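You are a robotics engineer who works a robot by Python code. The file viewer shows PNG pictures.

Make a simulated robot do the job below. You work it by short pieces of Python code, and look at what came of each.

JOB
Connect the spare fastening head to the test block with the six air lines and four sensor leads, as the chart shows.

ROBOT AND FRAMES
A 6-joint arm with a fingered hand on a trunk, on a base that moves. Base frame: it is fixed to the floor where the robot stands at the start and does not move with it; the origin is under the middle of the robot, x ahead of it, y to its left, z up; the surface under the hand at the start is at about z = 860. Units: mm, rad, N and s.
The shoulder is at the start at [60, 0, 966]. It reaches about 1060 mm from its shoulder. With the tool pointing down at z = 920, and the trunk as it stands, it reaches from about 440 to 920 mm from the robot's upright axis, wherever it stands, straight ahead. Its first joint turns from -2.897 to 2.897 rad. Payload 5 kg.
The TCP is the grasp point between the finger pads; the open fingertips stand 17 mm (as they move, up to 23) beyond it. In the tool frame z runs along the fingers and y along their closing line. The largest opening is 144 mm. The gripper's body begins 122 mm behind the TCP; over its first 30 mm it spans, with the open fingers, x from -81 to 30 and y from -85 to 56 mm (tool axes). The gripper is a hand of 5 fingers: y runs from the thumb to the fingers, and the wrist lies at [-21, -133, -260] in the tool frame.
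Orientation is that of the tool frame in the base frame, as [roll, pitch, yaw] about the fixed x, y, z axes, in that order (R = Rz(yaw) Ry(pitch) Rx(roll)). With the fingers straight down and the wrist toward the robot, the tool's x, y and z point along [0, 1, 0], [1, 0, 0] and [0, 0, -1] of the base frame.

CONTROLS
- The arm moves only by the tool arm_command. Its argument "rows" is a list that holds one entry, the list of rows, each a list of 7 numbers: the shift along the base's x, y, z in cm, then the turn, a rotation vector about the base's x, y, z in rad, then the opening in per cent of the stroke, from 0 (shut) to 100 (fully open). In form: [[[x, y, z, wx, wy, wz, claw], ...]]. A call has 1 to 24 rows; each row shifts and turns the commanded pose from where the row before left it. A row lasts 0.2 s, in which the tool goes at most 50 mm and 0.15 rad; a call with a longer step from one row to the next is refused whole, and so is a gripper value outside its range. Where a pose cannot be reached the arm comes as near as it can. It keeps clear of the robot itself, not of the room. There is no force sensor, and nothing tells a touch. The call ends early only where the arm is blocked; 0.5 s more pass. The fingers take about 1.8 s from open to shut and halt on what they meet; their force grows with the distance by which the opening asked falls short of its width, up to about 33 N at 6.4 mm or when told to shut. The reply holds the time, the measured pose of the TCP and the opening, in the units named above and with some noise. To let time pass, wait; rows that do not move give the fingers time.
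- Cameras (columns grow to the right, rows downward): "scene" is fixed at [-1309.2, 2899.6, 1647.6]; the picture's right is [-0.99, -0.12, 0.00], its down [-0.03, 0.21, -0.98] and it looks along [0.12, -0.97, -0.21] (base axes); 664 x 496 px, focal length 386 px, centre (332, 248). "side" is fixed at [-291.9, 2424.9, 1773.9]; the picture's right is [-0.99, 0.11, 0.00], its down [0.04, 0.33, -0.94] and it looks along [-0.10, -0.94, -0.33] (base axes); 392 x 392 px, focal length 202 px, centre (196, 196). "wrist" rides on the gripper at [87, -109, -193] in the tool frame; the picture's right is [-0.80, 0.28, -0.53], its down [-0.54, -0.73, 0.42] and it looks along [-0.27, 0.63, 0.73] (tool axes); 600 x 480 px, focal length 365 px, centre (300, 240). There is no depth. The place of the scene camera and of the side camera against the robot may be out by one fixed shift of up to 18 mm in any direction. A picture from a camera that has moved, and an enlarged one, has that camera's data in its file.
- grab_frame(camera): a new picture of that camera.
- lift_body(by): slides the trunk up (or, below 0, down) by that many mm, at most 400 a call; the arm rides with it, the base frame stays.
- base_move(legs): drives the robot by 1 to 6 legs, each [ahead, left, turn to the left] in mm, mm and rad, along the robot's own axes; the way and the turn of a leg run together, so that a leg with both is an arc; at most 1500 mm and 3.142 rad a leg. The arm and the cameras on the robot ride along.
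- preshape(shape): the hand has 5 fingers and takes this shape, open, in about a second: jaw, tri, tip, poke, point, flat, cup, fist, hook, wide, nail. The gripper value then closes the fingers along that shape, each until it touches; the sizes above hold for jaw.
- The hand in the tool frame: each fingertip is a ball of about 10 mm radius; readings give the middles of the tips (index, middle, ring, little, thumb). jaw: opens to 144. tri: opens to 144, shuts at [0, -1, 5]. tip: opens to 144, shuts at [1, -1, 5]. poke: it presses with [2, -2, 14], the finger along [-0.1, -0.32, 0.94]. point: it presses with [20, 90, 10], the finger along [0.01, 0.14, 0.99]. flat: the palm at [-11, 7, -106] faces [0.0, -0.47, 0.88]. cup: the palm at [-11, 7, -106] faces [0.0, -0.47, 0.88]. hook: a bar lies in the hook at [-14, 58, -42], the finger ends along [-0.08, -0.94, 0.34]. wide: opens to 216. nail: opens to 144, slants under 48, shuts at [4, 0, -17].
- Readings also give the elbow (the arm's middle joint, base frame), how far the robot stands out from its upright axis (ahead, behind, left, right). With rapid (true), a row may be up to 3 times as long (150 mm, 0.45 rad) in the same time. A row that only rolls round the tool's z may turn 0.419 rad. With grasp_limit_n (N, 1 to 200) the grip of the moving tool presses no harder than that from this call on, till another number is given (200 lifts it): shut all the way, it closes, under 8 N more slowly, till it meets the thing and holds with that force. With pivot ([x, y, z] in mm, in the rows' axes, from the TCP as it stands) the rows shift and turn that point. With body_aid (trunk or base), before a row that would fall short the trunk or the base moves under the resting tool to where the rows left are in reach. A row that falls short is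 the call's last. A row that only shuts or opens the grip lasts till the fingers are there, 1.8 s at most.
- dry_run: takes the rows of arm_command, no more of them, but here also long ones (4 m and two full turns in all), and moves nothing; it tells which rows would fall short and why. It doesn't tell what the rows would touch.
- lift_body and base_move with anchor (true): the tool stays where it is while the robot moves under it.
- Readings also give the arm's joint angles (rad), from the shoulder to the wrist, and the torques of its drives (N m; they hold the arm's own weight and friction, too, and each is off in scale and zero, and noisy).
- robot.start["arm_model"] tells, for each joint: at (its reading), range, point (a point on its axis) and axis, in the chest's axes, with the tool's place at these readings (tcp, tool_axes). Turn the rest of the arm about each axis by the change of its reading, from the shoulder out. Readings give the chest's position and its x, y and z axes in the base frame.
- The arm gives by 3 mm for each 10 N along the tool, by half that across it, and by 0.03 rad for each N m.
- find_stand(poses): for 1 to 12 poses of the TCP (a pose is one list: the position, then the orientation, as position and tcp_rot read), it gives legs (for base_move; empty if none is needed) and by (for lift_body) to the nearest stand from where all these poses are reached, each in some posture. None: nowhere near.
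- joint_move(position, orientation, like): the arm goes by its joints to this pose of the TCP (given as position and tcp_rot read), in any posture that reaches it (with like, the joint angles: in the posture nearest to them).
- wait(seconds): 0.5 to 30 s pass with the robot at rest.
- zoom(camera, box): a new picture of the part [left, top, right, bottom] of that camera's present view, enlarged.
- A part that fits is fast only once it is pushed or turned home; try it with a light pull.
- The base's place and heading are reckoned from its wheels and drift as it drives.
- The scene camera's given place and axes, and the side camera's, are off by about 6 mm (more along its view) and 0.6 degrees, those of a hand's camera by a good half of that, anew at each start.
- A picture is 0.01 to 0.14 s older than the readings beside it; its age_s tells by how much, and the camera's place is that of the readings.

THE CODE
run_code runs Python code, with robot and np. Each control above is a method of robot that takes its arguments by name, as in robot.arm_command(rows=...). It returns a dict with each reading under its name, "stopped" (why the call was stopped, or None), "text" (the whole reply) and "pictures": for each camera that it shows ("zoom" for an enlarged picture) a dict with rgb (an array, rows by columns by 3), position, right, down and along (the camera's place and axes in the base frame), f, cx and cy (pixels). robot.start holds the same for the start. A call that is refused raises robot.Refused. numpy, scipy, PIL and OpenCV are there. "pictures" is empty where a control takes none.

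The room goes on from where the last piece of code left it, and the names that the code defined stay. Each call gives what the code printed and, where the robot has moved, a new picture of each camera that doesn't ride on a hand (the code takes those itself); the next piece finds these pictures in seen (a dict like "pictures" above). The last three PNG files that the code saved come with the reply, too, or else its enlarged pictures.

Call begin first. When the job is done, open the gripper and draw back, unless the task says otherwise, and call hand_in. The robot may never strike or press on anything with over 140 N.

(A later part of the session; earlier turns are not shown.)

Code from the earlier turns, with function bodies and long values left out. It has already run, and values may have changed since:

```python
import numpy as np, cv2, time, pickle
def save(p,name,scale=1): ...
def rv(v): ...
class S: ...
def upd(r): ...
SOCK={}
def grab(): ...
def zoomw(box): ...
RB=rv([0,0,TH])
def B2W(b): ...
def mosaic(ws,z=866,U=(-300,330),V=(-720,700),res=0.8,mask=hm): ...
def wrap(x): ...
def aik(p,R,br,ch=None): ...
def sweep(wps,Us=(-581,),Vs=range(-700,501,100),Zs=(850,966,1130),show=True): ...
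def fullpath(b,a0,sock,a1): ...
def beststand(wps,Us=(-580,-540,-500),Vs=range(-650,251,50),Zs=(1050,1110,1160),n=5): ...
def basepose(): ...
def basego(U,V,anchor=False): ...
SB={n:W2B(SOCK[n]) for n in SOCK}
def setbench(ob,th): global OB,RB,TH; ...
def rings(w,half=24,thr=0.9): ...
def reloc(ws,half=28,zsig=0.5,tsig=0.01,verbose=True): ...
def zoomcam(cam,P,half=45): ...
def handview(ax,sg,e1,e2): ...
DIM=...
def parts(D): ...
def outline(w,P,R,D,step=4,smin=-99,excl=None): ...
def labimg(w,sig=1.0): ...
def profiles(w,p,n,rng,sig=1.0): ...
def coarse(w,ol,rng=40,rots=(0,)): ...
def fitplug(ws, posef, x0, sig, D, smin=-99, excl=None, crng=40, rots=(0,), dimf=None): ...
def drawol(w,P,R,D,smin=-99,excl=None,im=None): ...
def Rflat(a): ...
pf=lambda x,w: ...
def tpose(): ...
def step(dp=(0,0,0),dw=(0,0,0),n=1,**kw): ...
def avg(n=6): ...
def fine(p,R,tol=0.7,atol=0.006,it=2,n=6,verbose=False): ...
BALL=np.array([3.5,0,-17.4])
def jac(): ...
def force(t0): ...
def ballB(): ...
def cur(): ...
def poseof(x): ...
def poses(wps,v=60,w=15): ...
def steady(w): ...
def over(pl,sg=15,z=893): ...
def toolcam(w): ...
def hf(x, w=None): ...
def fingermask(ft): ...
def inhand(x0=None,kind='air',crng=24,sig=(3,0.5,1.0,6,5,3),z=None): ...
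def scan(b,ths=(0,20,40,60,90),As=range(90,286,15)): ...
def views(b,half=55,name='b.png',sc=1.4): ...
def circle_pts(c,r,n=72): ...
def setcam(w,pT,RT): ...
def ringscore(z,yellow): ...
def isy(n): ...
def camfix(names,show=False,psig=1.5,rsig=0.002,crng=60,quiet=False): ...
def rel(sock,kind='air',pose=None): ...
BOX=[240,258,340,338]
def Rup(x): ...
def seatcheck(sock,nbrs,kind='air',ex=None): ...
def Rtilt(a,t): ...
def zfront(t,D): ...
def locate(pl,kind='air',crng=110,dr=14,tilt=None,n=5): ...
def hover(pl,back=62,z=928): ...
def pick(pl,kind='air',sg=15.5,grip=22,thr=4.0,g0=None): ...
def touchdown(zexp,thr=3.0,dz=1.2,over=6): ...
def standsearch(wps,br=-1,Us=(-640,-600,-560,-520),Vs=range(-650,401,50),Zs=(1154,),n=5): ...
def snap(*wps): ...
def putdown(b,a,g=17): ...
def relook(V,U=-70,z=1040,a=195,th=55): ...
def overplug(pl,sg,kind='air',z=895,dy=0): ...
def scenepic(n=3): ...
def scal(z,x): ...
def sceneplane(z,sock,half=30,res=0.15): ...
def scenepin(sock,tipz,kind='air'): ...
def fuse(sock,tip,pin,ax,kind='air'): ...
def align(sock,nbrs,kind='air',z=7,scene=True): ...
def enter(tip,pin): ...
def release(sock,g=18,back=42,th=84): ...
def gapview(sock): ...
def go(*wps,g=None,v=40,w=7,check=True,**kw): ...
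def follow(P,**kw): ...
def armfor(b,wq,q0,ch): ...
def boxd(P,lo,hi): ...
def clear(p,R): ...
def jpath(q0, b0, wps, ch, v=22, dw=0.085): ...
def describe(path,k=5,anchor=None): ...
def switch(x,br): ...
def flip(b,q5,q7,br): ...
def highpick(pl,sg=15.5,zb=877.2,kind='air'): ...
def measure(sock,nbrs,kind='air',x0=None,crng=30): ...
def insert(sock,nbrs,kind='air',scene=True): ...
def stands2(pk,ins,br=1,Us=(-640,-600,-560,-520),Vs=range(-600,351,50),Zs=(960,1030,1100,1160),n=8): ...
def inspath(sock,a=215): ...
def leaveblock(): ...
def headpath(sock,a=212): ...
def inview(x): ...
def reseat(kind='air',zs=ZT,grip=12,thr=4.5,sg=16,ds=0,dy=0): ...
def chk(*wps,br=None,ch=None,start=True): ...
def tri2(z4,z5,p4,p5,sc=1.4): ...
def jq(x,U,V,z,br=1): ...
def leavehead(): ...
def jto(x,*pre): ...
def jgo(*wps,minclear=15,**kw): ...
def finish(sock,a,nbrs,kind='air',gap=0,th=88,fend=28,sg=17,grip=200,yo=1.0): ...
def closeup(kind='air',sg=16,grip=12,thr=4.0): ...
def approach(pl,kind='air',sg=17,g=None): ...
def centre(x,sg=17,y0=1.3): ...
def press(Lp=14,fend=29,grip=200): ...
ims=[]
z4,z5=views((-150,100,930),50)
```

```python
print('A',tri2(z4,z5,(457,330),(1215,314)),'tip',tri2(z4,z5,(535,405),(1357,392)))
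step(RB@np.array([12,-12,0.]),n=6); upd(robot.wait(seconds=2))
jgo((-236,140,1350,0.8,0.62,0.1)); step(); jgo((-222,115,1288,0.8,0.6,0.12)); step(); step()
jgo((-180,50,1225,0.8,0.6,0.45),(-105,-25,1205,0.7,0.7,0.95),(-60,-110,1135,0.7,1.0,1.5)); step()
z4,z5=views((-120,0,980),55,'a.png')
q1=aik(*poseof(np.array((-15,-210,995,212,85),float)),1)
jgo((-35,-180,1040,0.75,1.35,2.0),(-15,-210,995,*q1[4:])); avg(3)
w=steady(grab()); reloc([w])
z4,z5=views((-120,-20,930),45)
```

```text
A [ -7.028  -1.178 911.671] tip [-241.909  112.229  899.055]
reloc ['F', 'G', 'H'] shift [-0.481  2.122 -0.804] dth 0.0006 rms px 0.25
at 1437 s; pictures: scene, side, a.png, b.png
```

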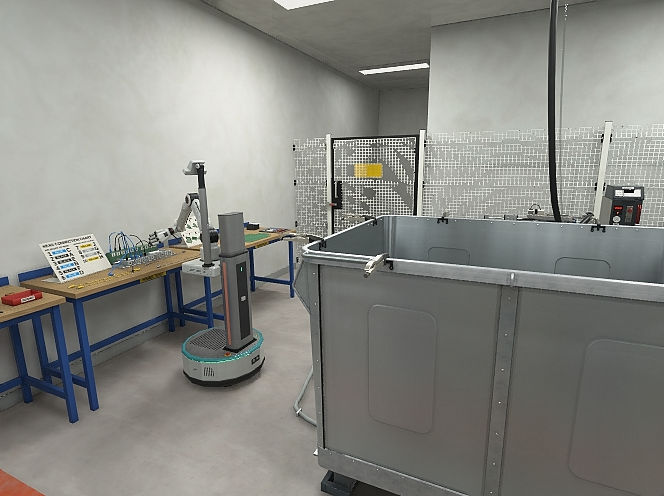

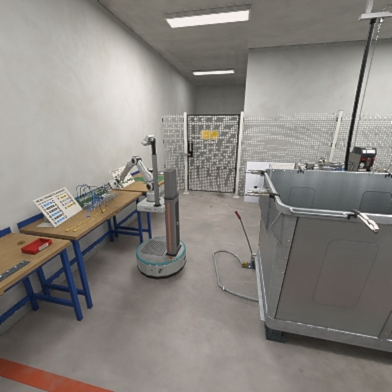

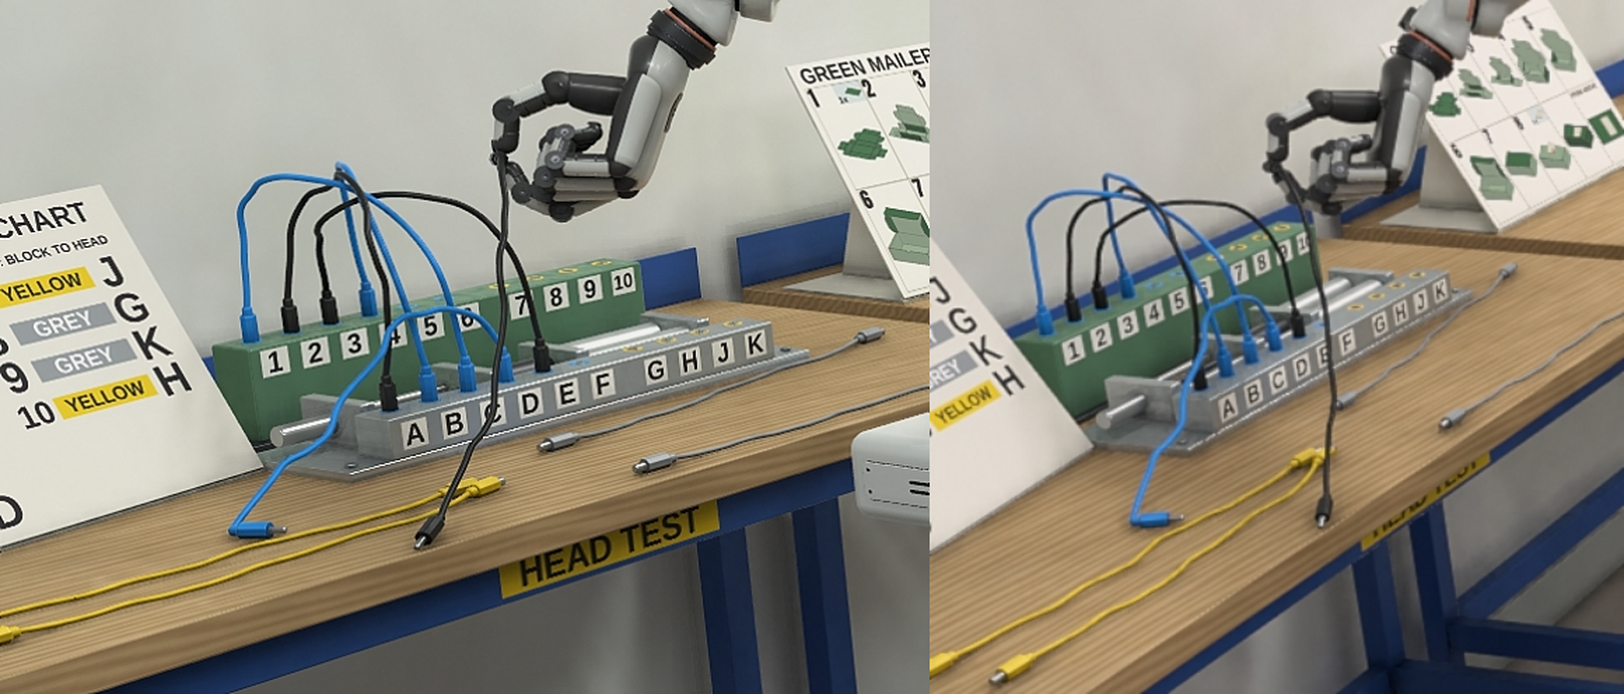

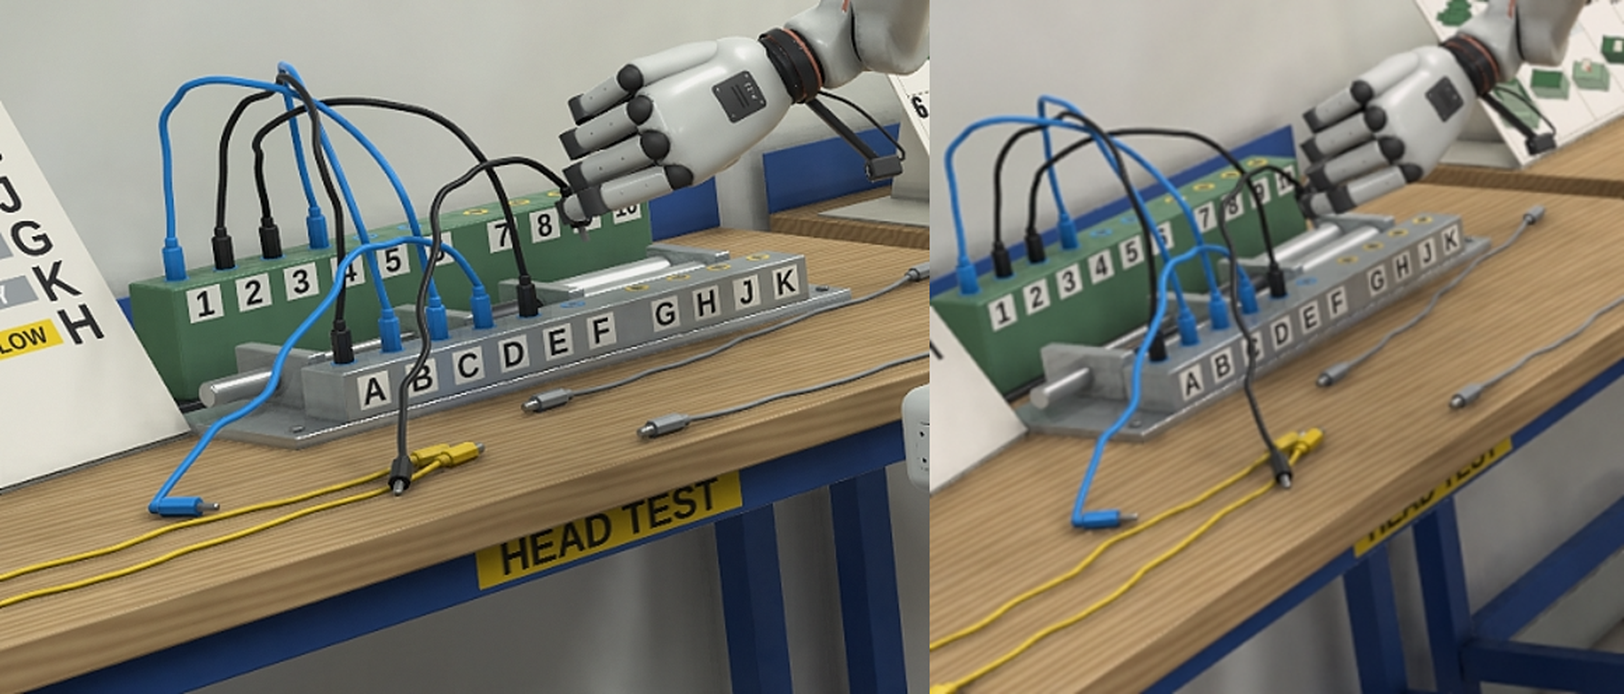

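```python
s=SB['F']; go((s[0]-3,s[1]-3,s[2]+70,212,89),v=20)
ok=insert('F',['F','G','H'],'air'); print(ok)
z4,z5=views((-120,0,930),45)
```

```text
inhand [18.399  3.81  -4.836  5.654 -3.484 -6.795] med 0.59 [np.float64(0.88)] ymid 1.8 w 5.2 tip px [ 67.712 301.06 ]
camfix [('F', np.float32(0.92)), ('G', np.float32(0.92)), ('H', np.float32(0.93))] cam shift [-2.662 -0.423 -0.363] rot [ 0.022 -0.745 -2.748] med 0.30 bias 0.93
tip rel [ 2.501 -3.283 38.356] pinch axis pt [ 1.577 -6.321 70.599] tilt 5.6 axis [ 0.029  0.094 -0.995]
tip rel [ 2.501 -3.283 38.356] pinch axis pt [ 1.577 -6.321 70.599] tilt 5.6 axis [ 0.029  0.094 -0.995]
inhand [18.485  3.525 -5.504  5.038 -2.968 -5.393] med 0.54 [np.float64(0.86)] ymid 1.8 w 5.1 tip px [ 66.679 301.604]
camfix [('F', np.float32(0.86)), ('G', np.float32(0.89)), ('H', np.float32(0.85))] cam shift [-2.515 -1.228 -0.398] rot [ 0.945  0.304 -1.86 ] med 0.29 bias 0.91
tip rel [0.233 0.333 6.155] pinch axis pt [-0.508 -2.301 38.524] tilt 4.8 axis [ 0.023  0.081 -0.996]
scene: pin at 2.70 mm (score 16) along [-0.626 -0.779]
  range correction -2.7
inhand [18.486  3.563 -5.541  5.001 -2.753 -6.366] med 0.55 [np.float64(0.87)] ymid 1.8 w 5.1 tip px [ 66.268 302.448]
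camfix [('F', np.float32(0.87)), ('G', np.float32(0.9)), ('H', np.float32(0.89))] cam shift [-0.407 -0.406  1.016] rot [ 0.67   0.203 -2.469] med 0.26 bias 0.93
tip rel [1.788 2.664 5.59 ] pinch axis pt [ 0.994  0.152 37.969] tilt 4.7 axis [ 0.024  0.077 -0.997]
scene: pin at 0.00 mm (score 21) along [-0.626 -0.779]
  range correction -2.8
fused tip [0.289 0.253 5.59 ]
enter  [-2.2 F0.3] [-4.0 F1.9] [-3.9 F1.4] [-4.9 F6.1] [-6.0 F7.9] w 5.2 ok True
press  [-7.3 F10] [-6.7 F13] [-8.5 F18] [-9.0 F23] [-11.6 F21] [-11.8 F25] [-13.8 F31] [-13.2 F33] [-14.4 F37] Fxy [-10.535  -2.897] w 4.1 snap False
True
at 1473 s; pictures: scene, side, a.png, c.png, b.png
```

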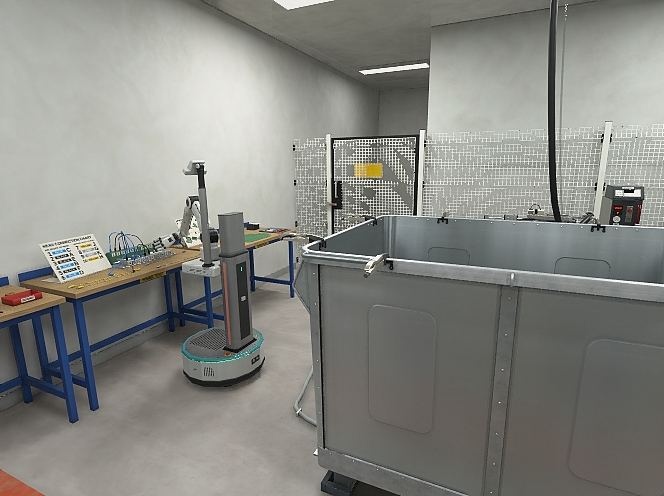

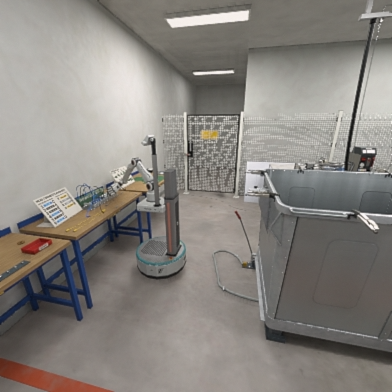

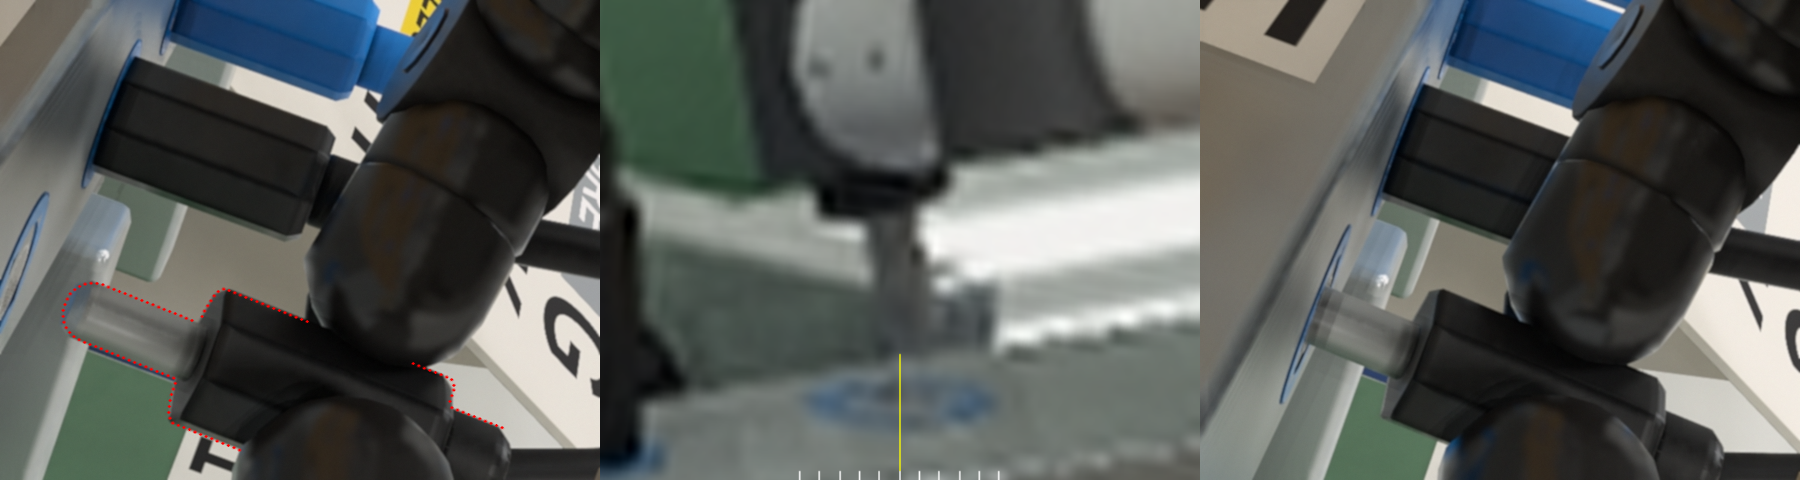

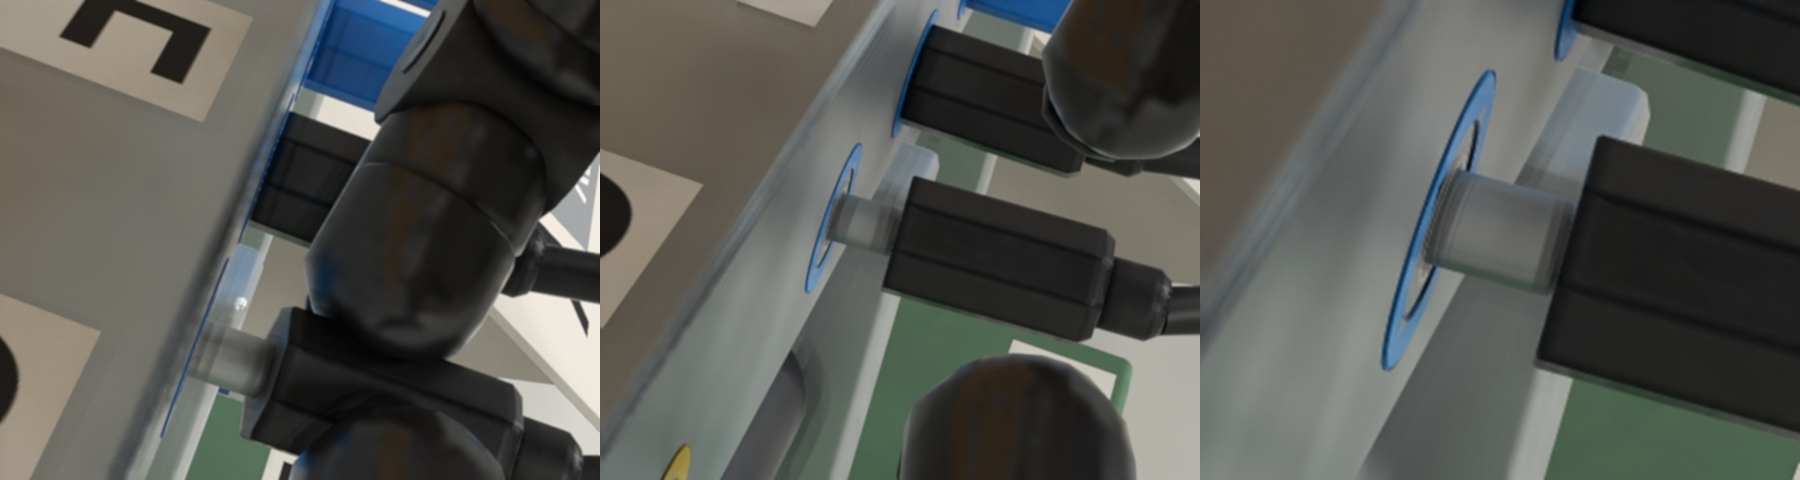

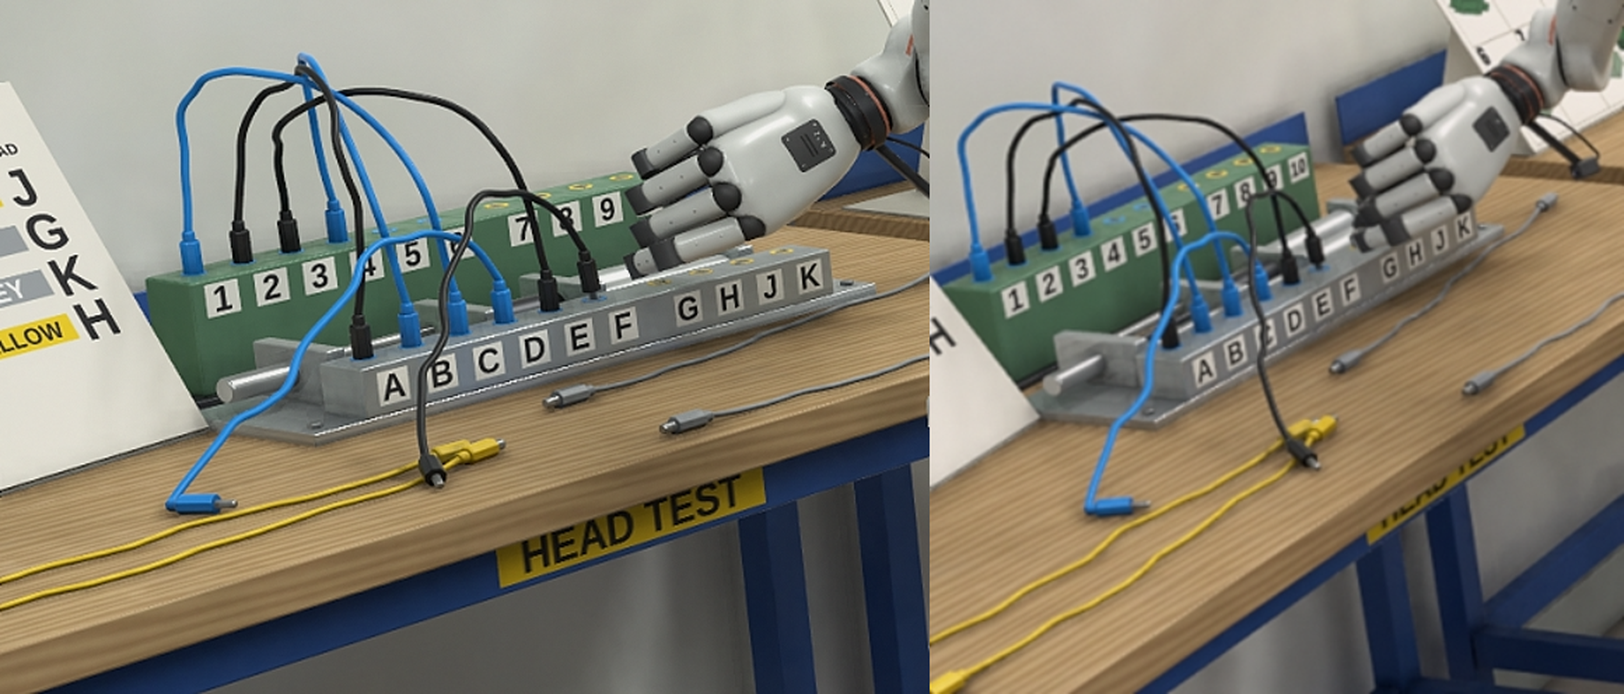

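```python
finish('F',212,['G','H','J'],'air',gap=6.5,fend=26)
```

```text
F after closing [ 1.339 -4.133 -0.356]
finish w 7.0 [-0.8 F5] [-2.7 F8] [-3.1 F12] [-4.3 F16] [-3.7 F20] [-5.2 F25] [-5.3 F28] [-6.9 F30] [-11.222  -0.447]
at 1494 s; pictures: scene, side, a.png, c.png
```

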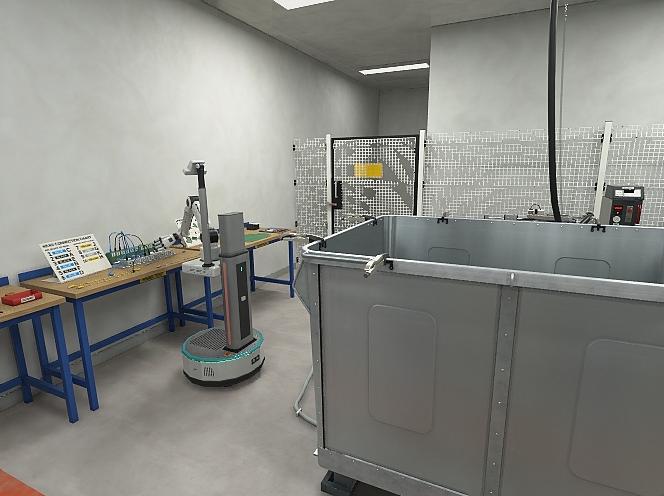

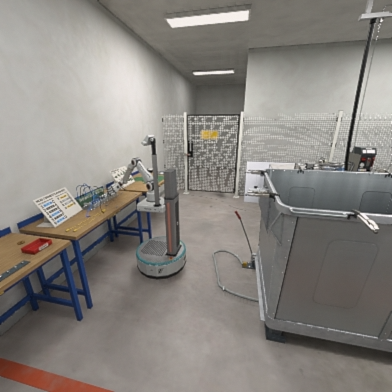

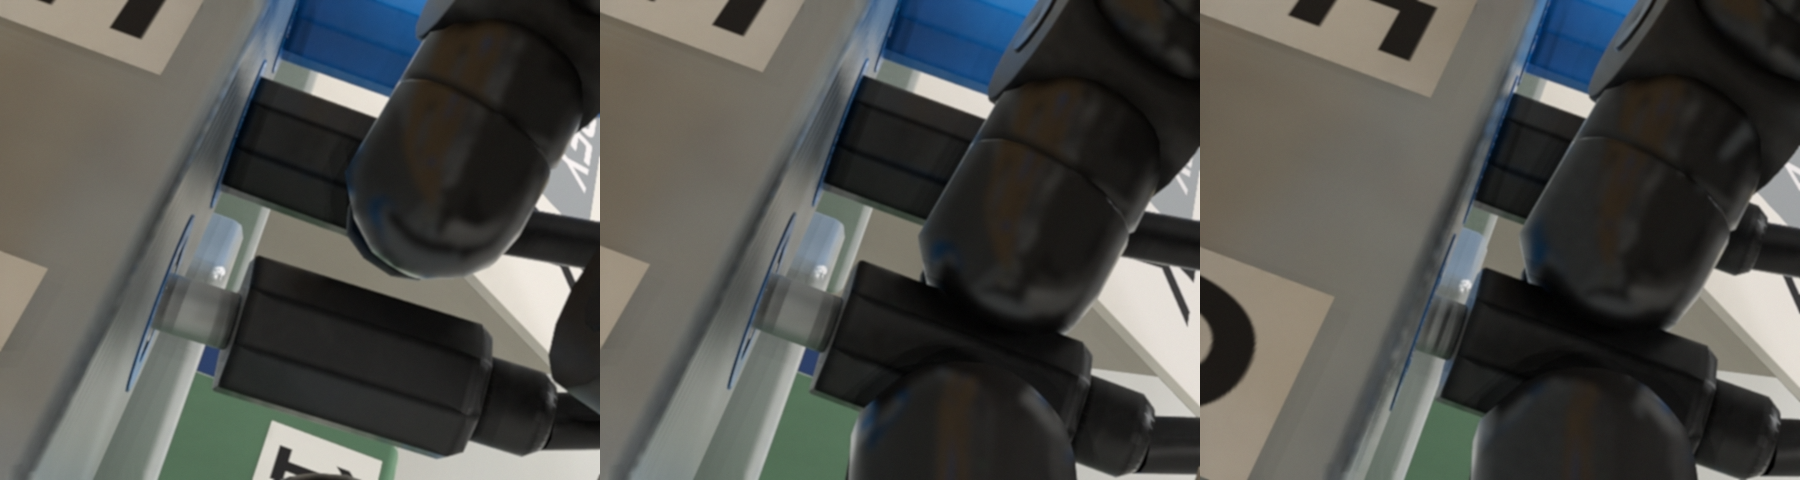

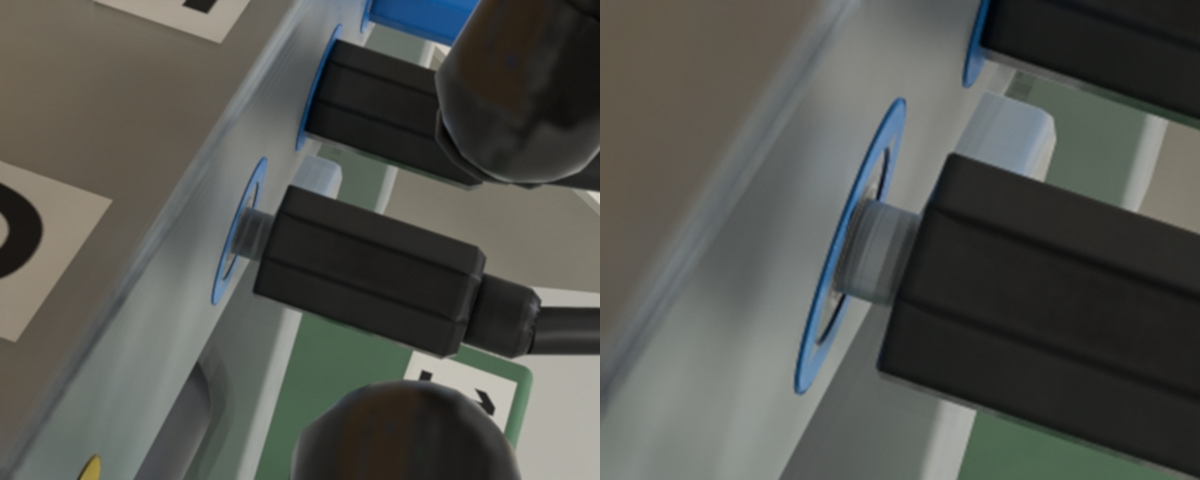

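```python
def wigglepress(b0,t0,depth,fhold=21,fend=27,r=1.6,nmax=3):
    # press to fhold, then circle; go on until the force no longer relaxes
    s=''; tot=0
    def rd():
        avg(2); return force(t0),(ballB()-b0)[2]
    F,dz=rd()
    for cyc in range(nmax):
        for k in range(14):
            if F[2]>fhold or dz<-depth-7: break
            step((0,0,-1.9)); tot+=1.9; F,dz=rd(); s+=' [%.1f F%.0f]'%(dz,F[2])
        F0=F[2]; p=np.zeros(2); s+=' W'
        for q in [(-r,0),(0,r),(r,0),(0,-r),(0,0)]:
            q=np.array(q,float); step(RB@np.r_[q-p,0]); p=q; F,dz=rd(); s+=' (%.1f %.0f,%.0f,%.0f)'%(dz,*F)
        if F[2]>F0-3.5 and (dz<-depth+0.5): break
        if dz<-depth-7: break
    for k in range(4):
        if F[2]>fend or dz<-depth-7: break
        step((0,0,-1.6)); tot+=1.6; F,dz=rd(); s+=' [%.1f F%.0f]'%(dz,F[2])
    print('wiggle',s); return F,dz,tot
def finish(sock,a,nbrs,kind='air',gap=0,th=88,fend=27,sg=17,grip=200,yo=1.0,ho=2.0):
    s=SB[sock]; h=np.array([np.cos(np.radians(a)),np.sin(np.radians(a))]); y=np.array([h[1],-h[0]]); g=18 if kind=='air' else 20
    go((*(s[:2]+h*24),s[2]+gap+sg+2,a,th),g=g,v=12); avg(2); camfix(nbrs,quiet=True); bb=RB.T@(S.fix[0]+S.fix[1]@BALL-SOCK[sock]); step(RB@(np.r_[y*yo+h*ho,gap+sg]-bb),n=3)
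    avg(2); ta=S.tq.copy(); im0=zoomw(BOX)['rgb']
    S.g=0; step(grasp_limit_n=7); step(); step(grasp_limit_n=grip); avg(2); print('F after closing',force(ta),'w',S.w); b0=ballB(); im1=zoomw(BOX)['rgb']
    F,dz,tot=wigglepress(b0,ta,gap,fend=fend); im2=zoomw(BOX)['rgb']; step((0,0,max(0,tot+dz-0.5)),n=2)
    save(np.hstack([im0,im1,im2]),'a.png'); i2=release(sock,g); save(np.hstack([i2,gapview(sock)]),'c.png')
finish('F',214,['G','H','J'],'air',gap=3.8)
```

```text
F after closing [-3.946  1.844  3.45 ] w 6.0
wiggle  [-0.4 F8] [-0.6 F10] [0.1 F16] [-2.7 F13] [-3.4 F13] [-3.7 F18] [-3.8 F22] W (-3.9 -7,2,23) (-3.9 -8,1,23) (-4.4 -12,2,23) (-4.4 -9,3,23) (-4.4 -8,2,23) [-4.7 F26] [-6.1 F29]
at 1520 s; pictures: scene, side, a.png, c.png
```

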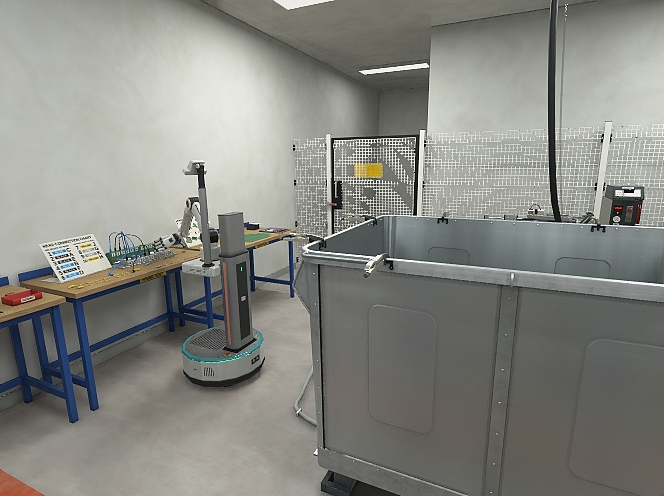

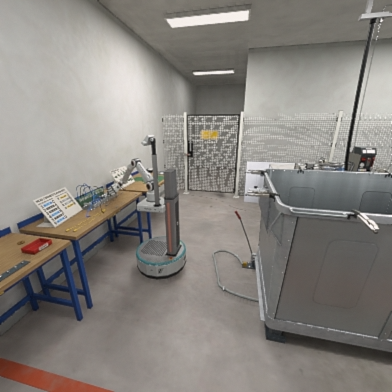

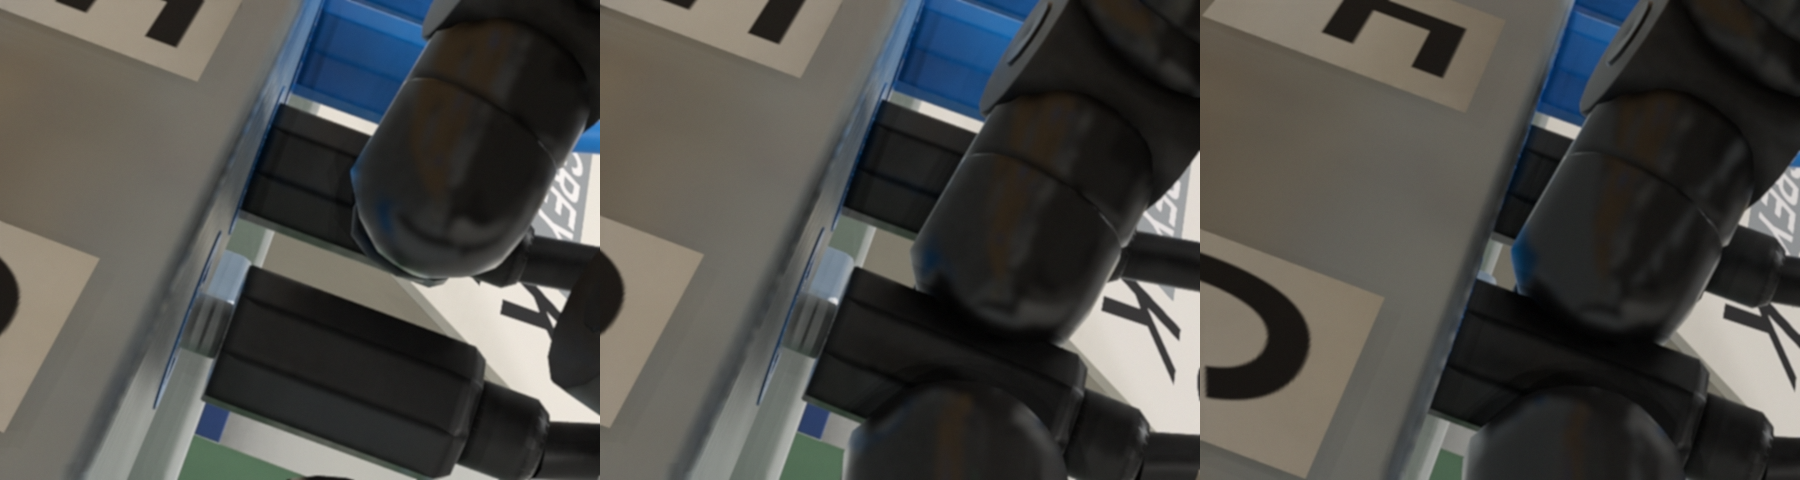

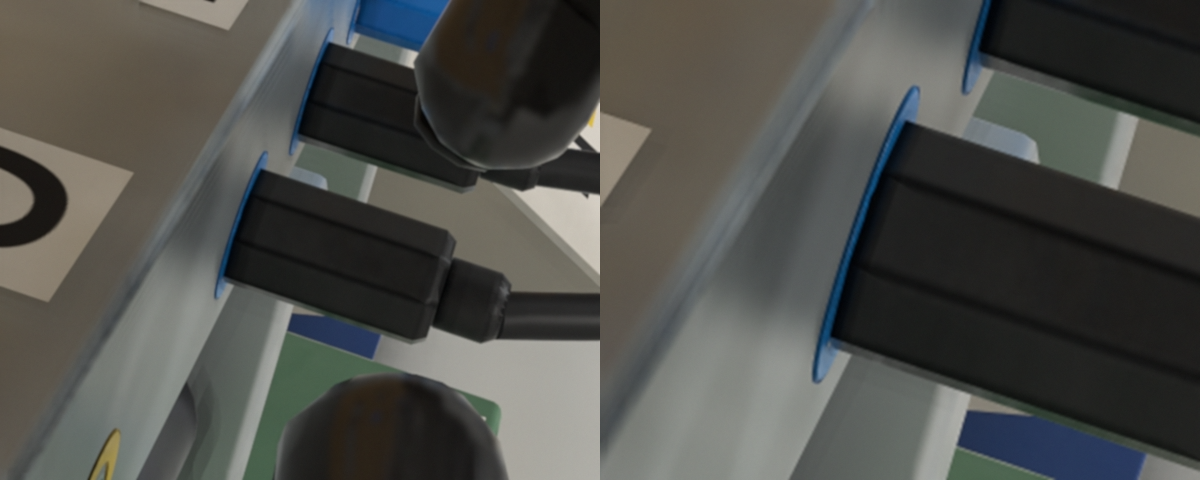

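```python
def upright(sock,kind='air',lim=7):
    tip,pin,ax=rel(sock,kind); w=np.cross(ax,[0,0,-1.]); ang=np.linalg.norm(w)
    if ang<0.025: return False
    w=RB@(w/ang*min(ang,np.radians(lim))); pt=S.p+S.R@(S.hP+S.hR[:,0]*DIM[kind]['Lp']); R=rv(w)
    step(pt+R@(S.p-pt)-S.p,w,n=3); return True
def press(Lp=14,fend=27,grip=200):
    step(grasp_limit_n=grip); F,dz,tot=wigglepress(S.b0,S.t0,Lp+1.5,fend=fend); print('w',S.w); im=zoomw(BOX)['rgb']
    step((0,0,min(F[2],36)/3.8),n=2); return im
def insert(sock,nbrs,kind='air',scene=True):
    measure(sock,nbrs,kind)
    if upright(sock,kind): measure(sock,nbrs,kind)
    tip,pin,im=align(sock,nbrs,kind,scene=scene); ims=[im]; ok=False
    if np.hypot(*tip[:2])<2.2:
        ok,im2=enter(tip,pin); ims.append(im2)
    save(np.hstack(ims),'a.png')
    if ok:
        i1=press(DIM[kind]['Lp']); i2=release(sock,18 if kind=='air' else 20); save(np.hstack([i1,i2,gapview(sock)]),'c.png')
    return ok
leavehead()
jto((-150,40,1080,150,0),(-110,-260,1200,0.6,1.0,0.8),(-170,-80,1220,0.5,0.9,-0.8))
avg(2); w=steady(grab()); save(w['rgb'],'a.png',1.3); save(mosaic([w],V=(-50,300),U=(-300,0),res=0.4),'b.png')
```

```text
at 1535 s; pictures: scene, side, a.png, b.png
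```

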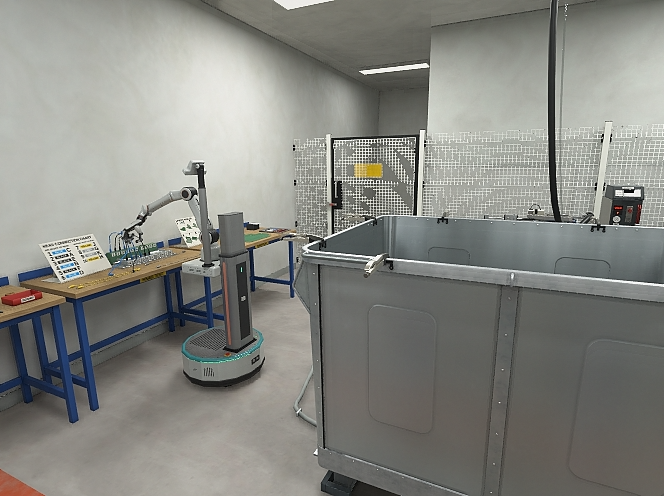

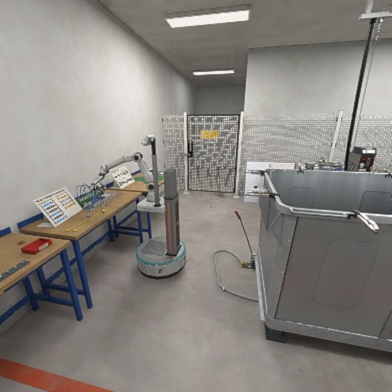

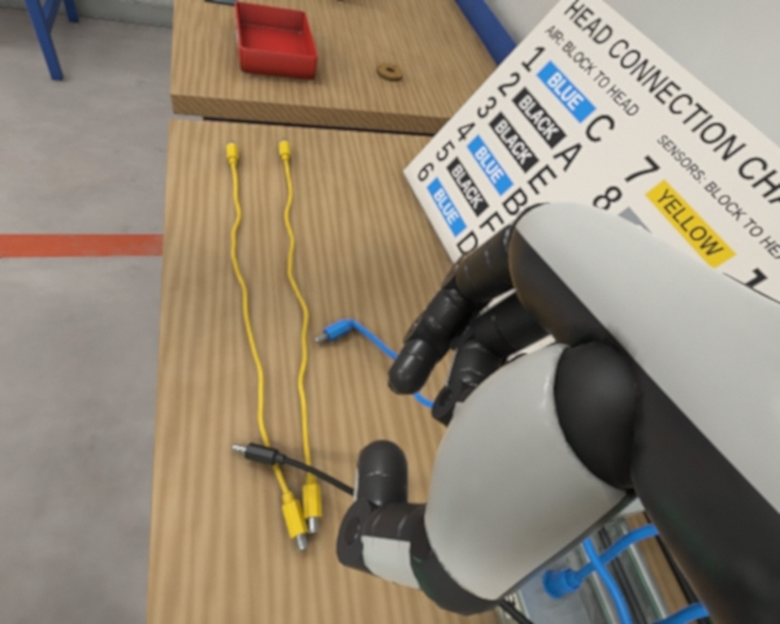

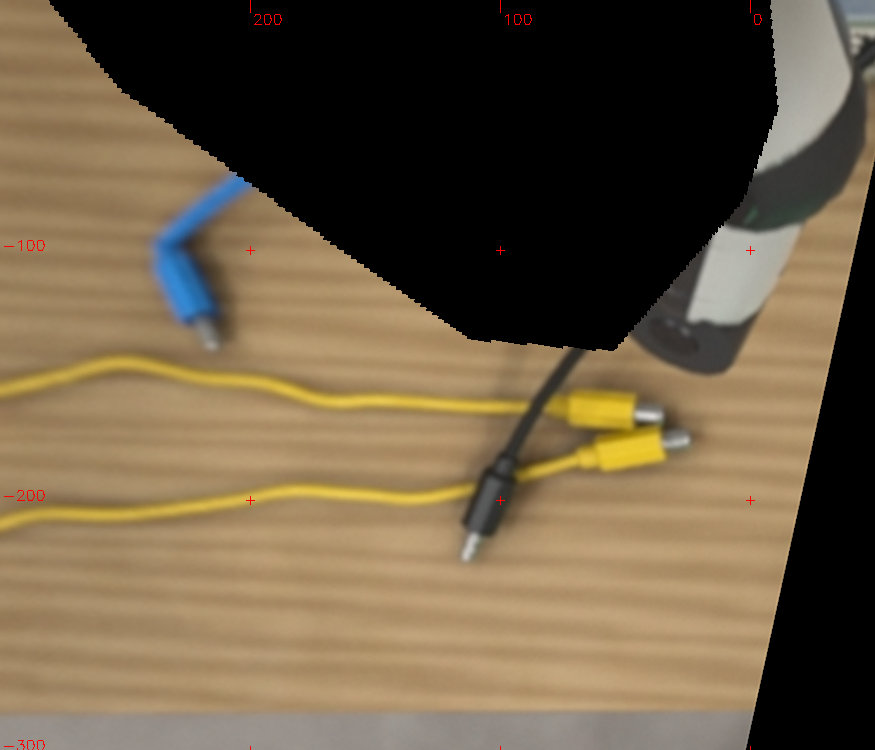

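```python
pl=[-211,108,868,160]; h=hover(pl,back=55,z=945); go(h)
pl,im0,w=locate(pl,'air',tilt=12); save(np.hstack([w['rgb'],im0]),'a.png'); views((-200,100,880),14)
```

```text
plug [-210.906  109.755  867.278  153.847   11.044] med 0.34 [np.float64(0.59)]
at 1538 s; pictures: scene, side, a.png, b.png
```

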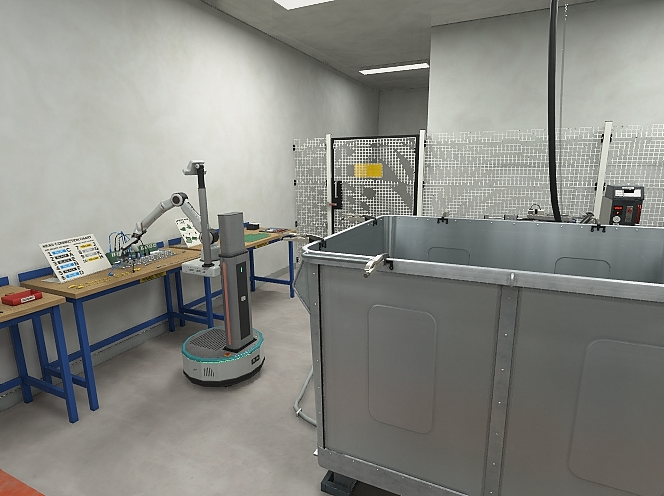

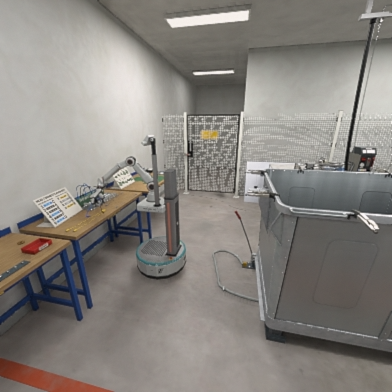

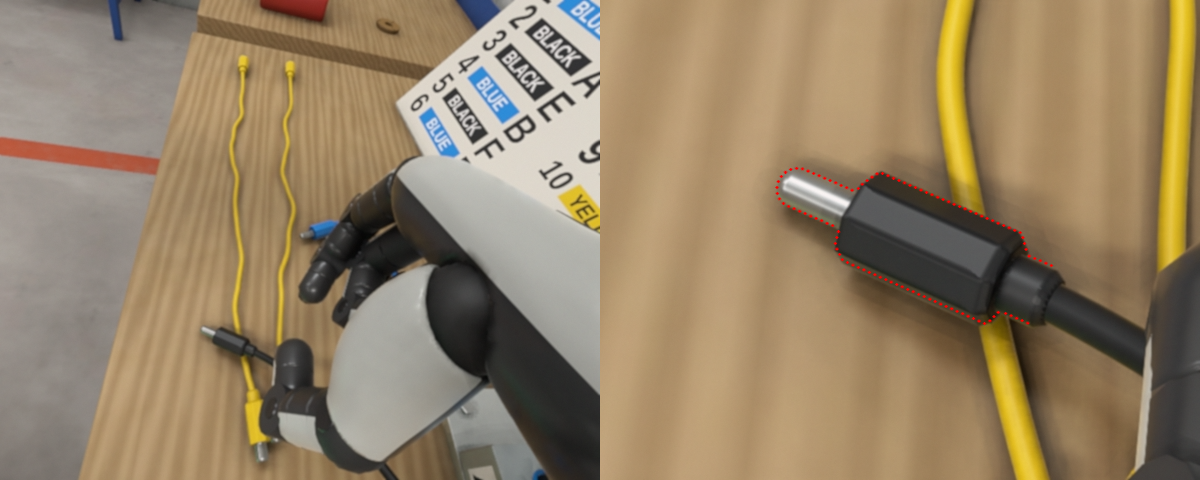

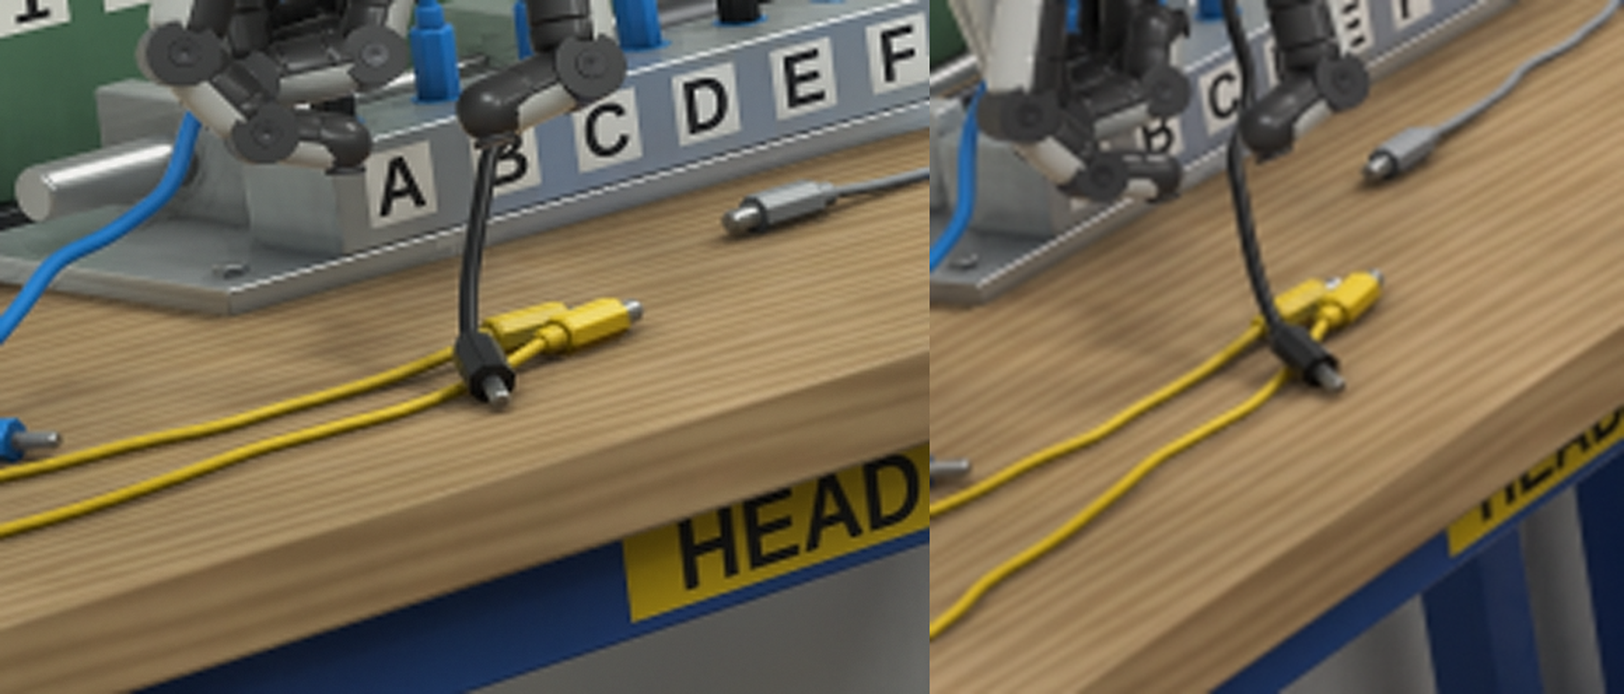

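```python
im=highpick(pl,sg=15,zb=877.3); save(im,'a.png'); print(cur())
step((0,0,12),n=2); x,im=inhand([15,1.8,-6,0,0,0],'air',crng=40,sig=(3,1,1,8,4,20)); save(np.hstack([steady(grab())['rgb'],im]),'b.png')
```

```text
over [ 0.893 -0.281  0.574]
high pinch 9.1 7.2
[-197.989  105.832  886.876  153.43     8.885]
inhand [16.233  2.055 -6.475  2.881  0.932 -4.059] med 0.49 [np.float64(0.68)] ymid 0.8 w 7.2 tip px [ 87.917 307.147]
at 1548 s; pictures: scene, side, a.png, b.png
```

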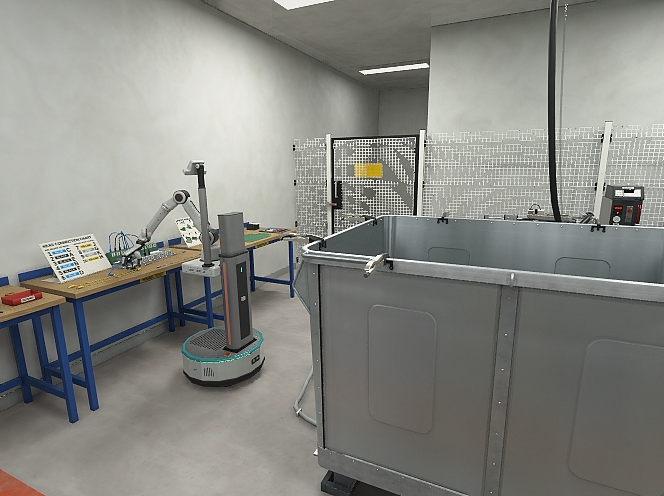

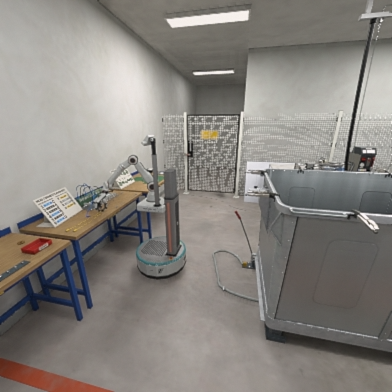

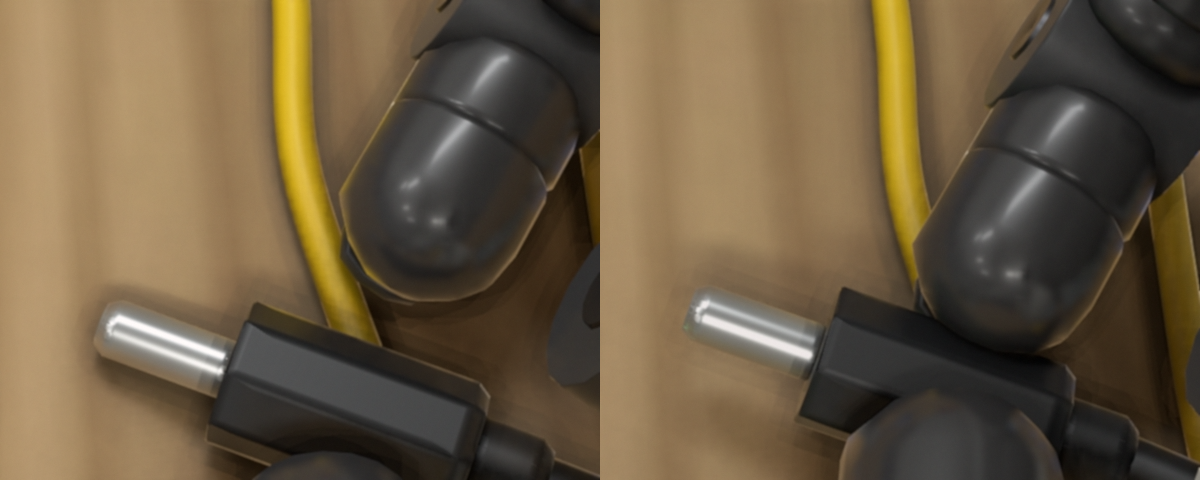

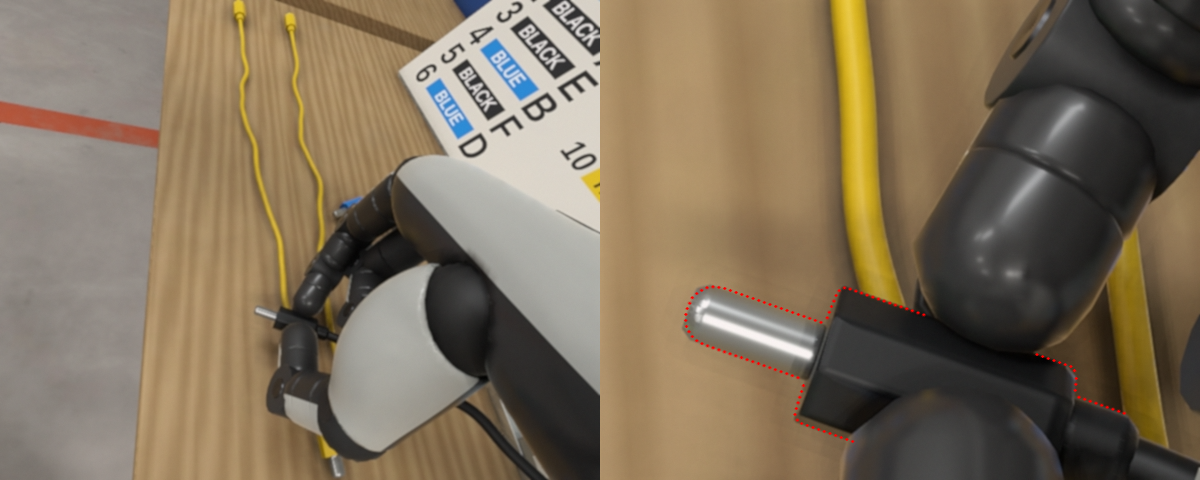

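```python
go((-236,88,897,152,2),v=12); im=reseat('air',ds=0); save(im,'a.png'); print(S.q)
```

```text
touch  [876.6 875.2 F-2.0] [875.2 873.5 F-1.8] [873.8 873.6 F-3.2] [872.4 873.1 F1.3] [871.0 872.6 F5.0]
grip 10.6 9.5 [5.4, 12.7, -16.1] [3.1, -16.4, -18.7]
inhand [16.085  3.962 -2.609  4.122  4.493 -1.965] med 0.29 [np.float64(0.7)] ymid 0.8 w 9.4 tip px [ 84.491 315.667]
[-0.361  0.4    0.     2.061  0.946  0.819 -1.778]
at 1567 s; pictures: scene, side, a.png
```

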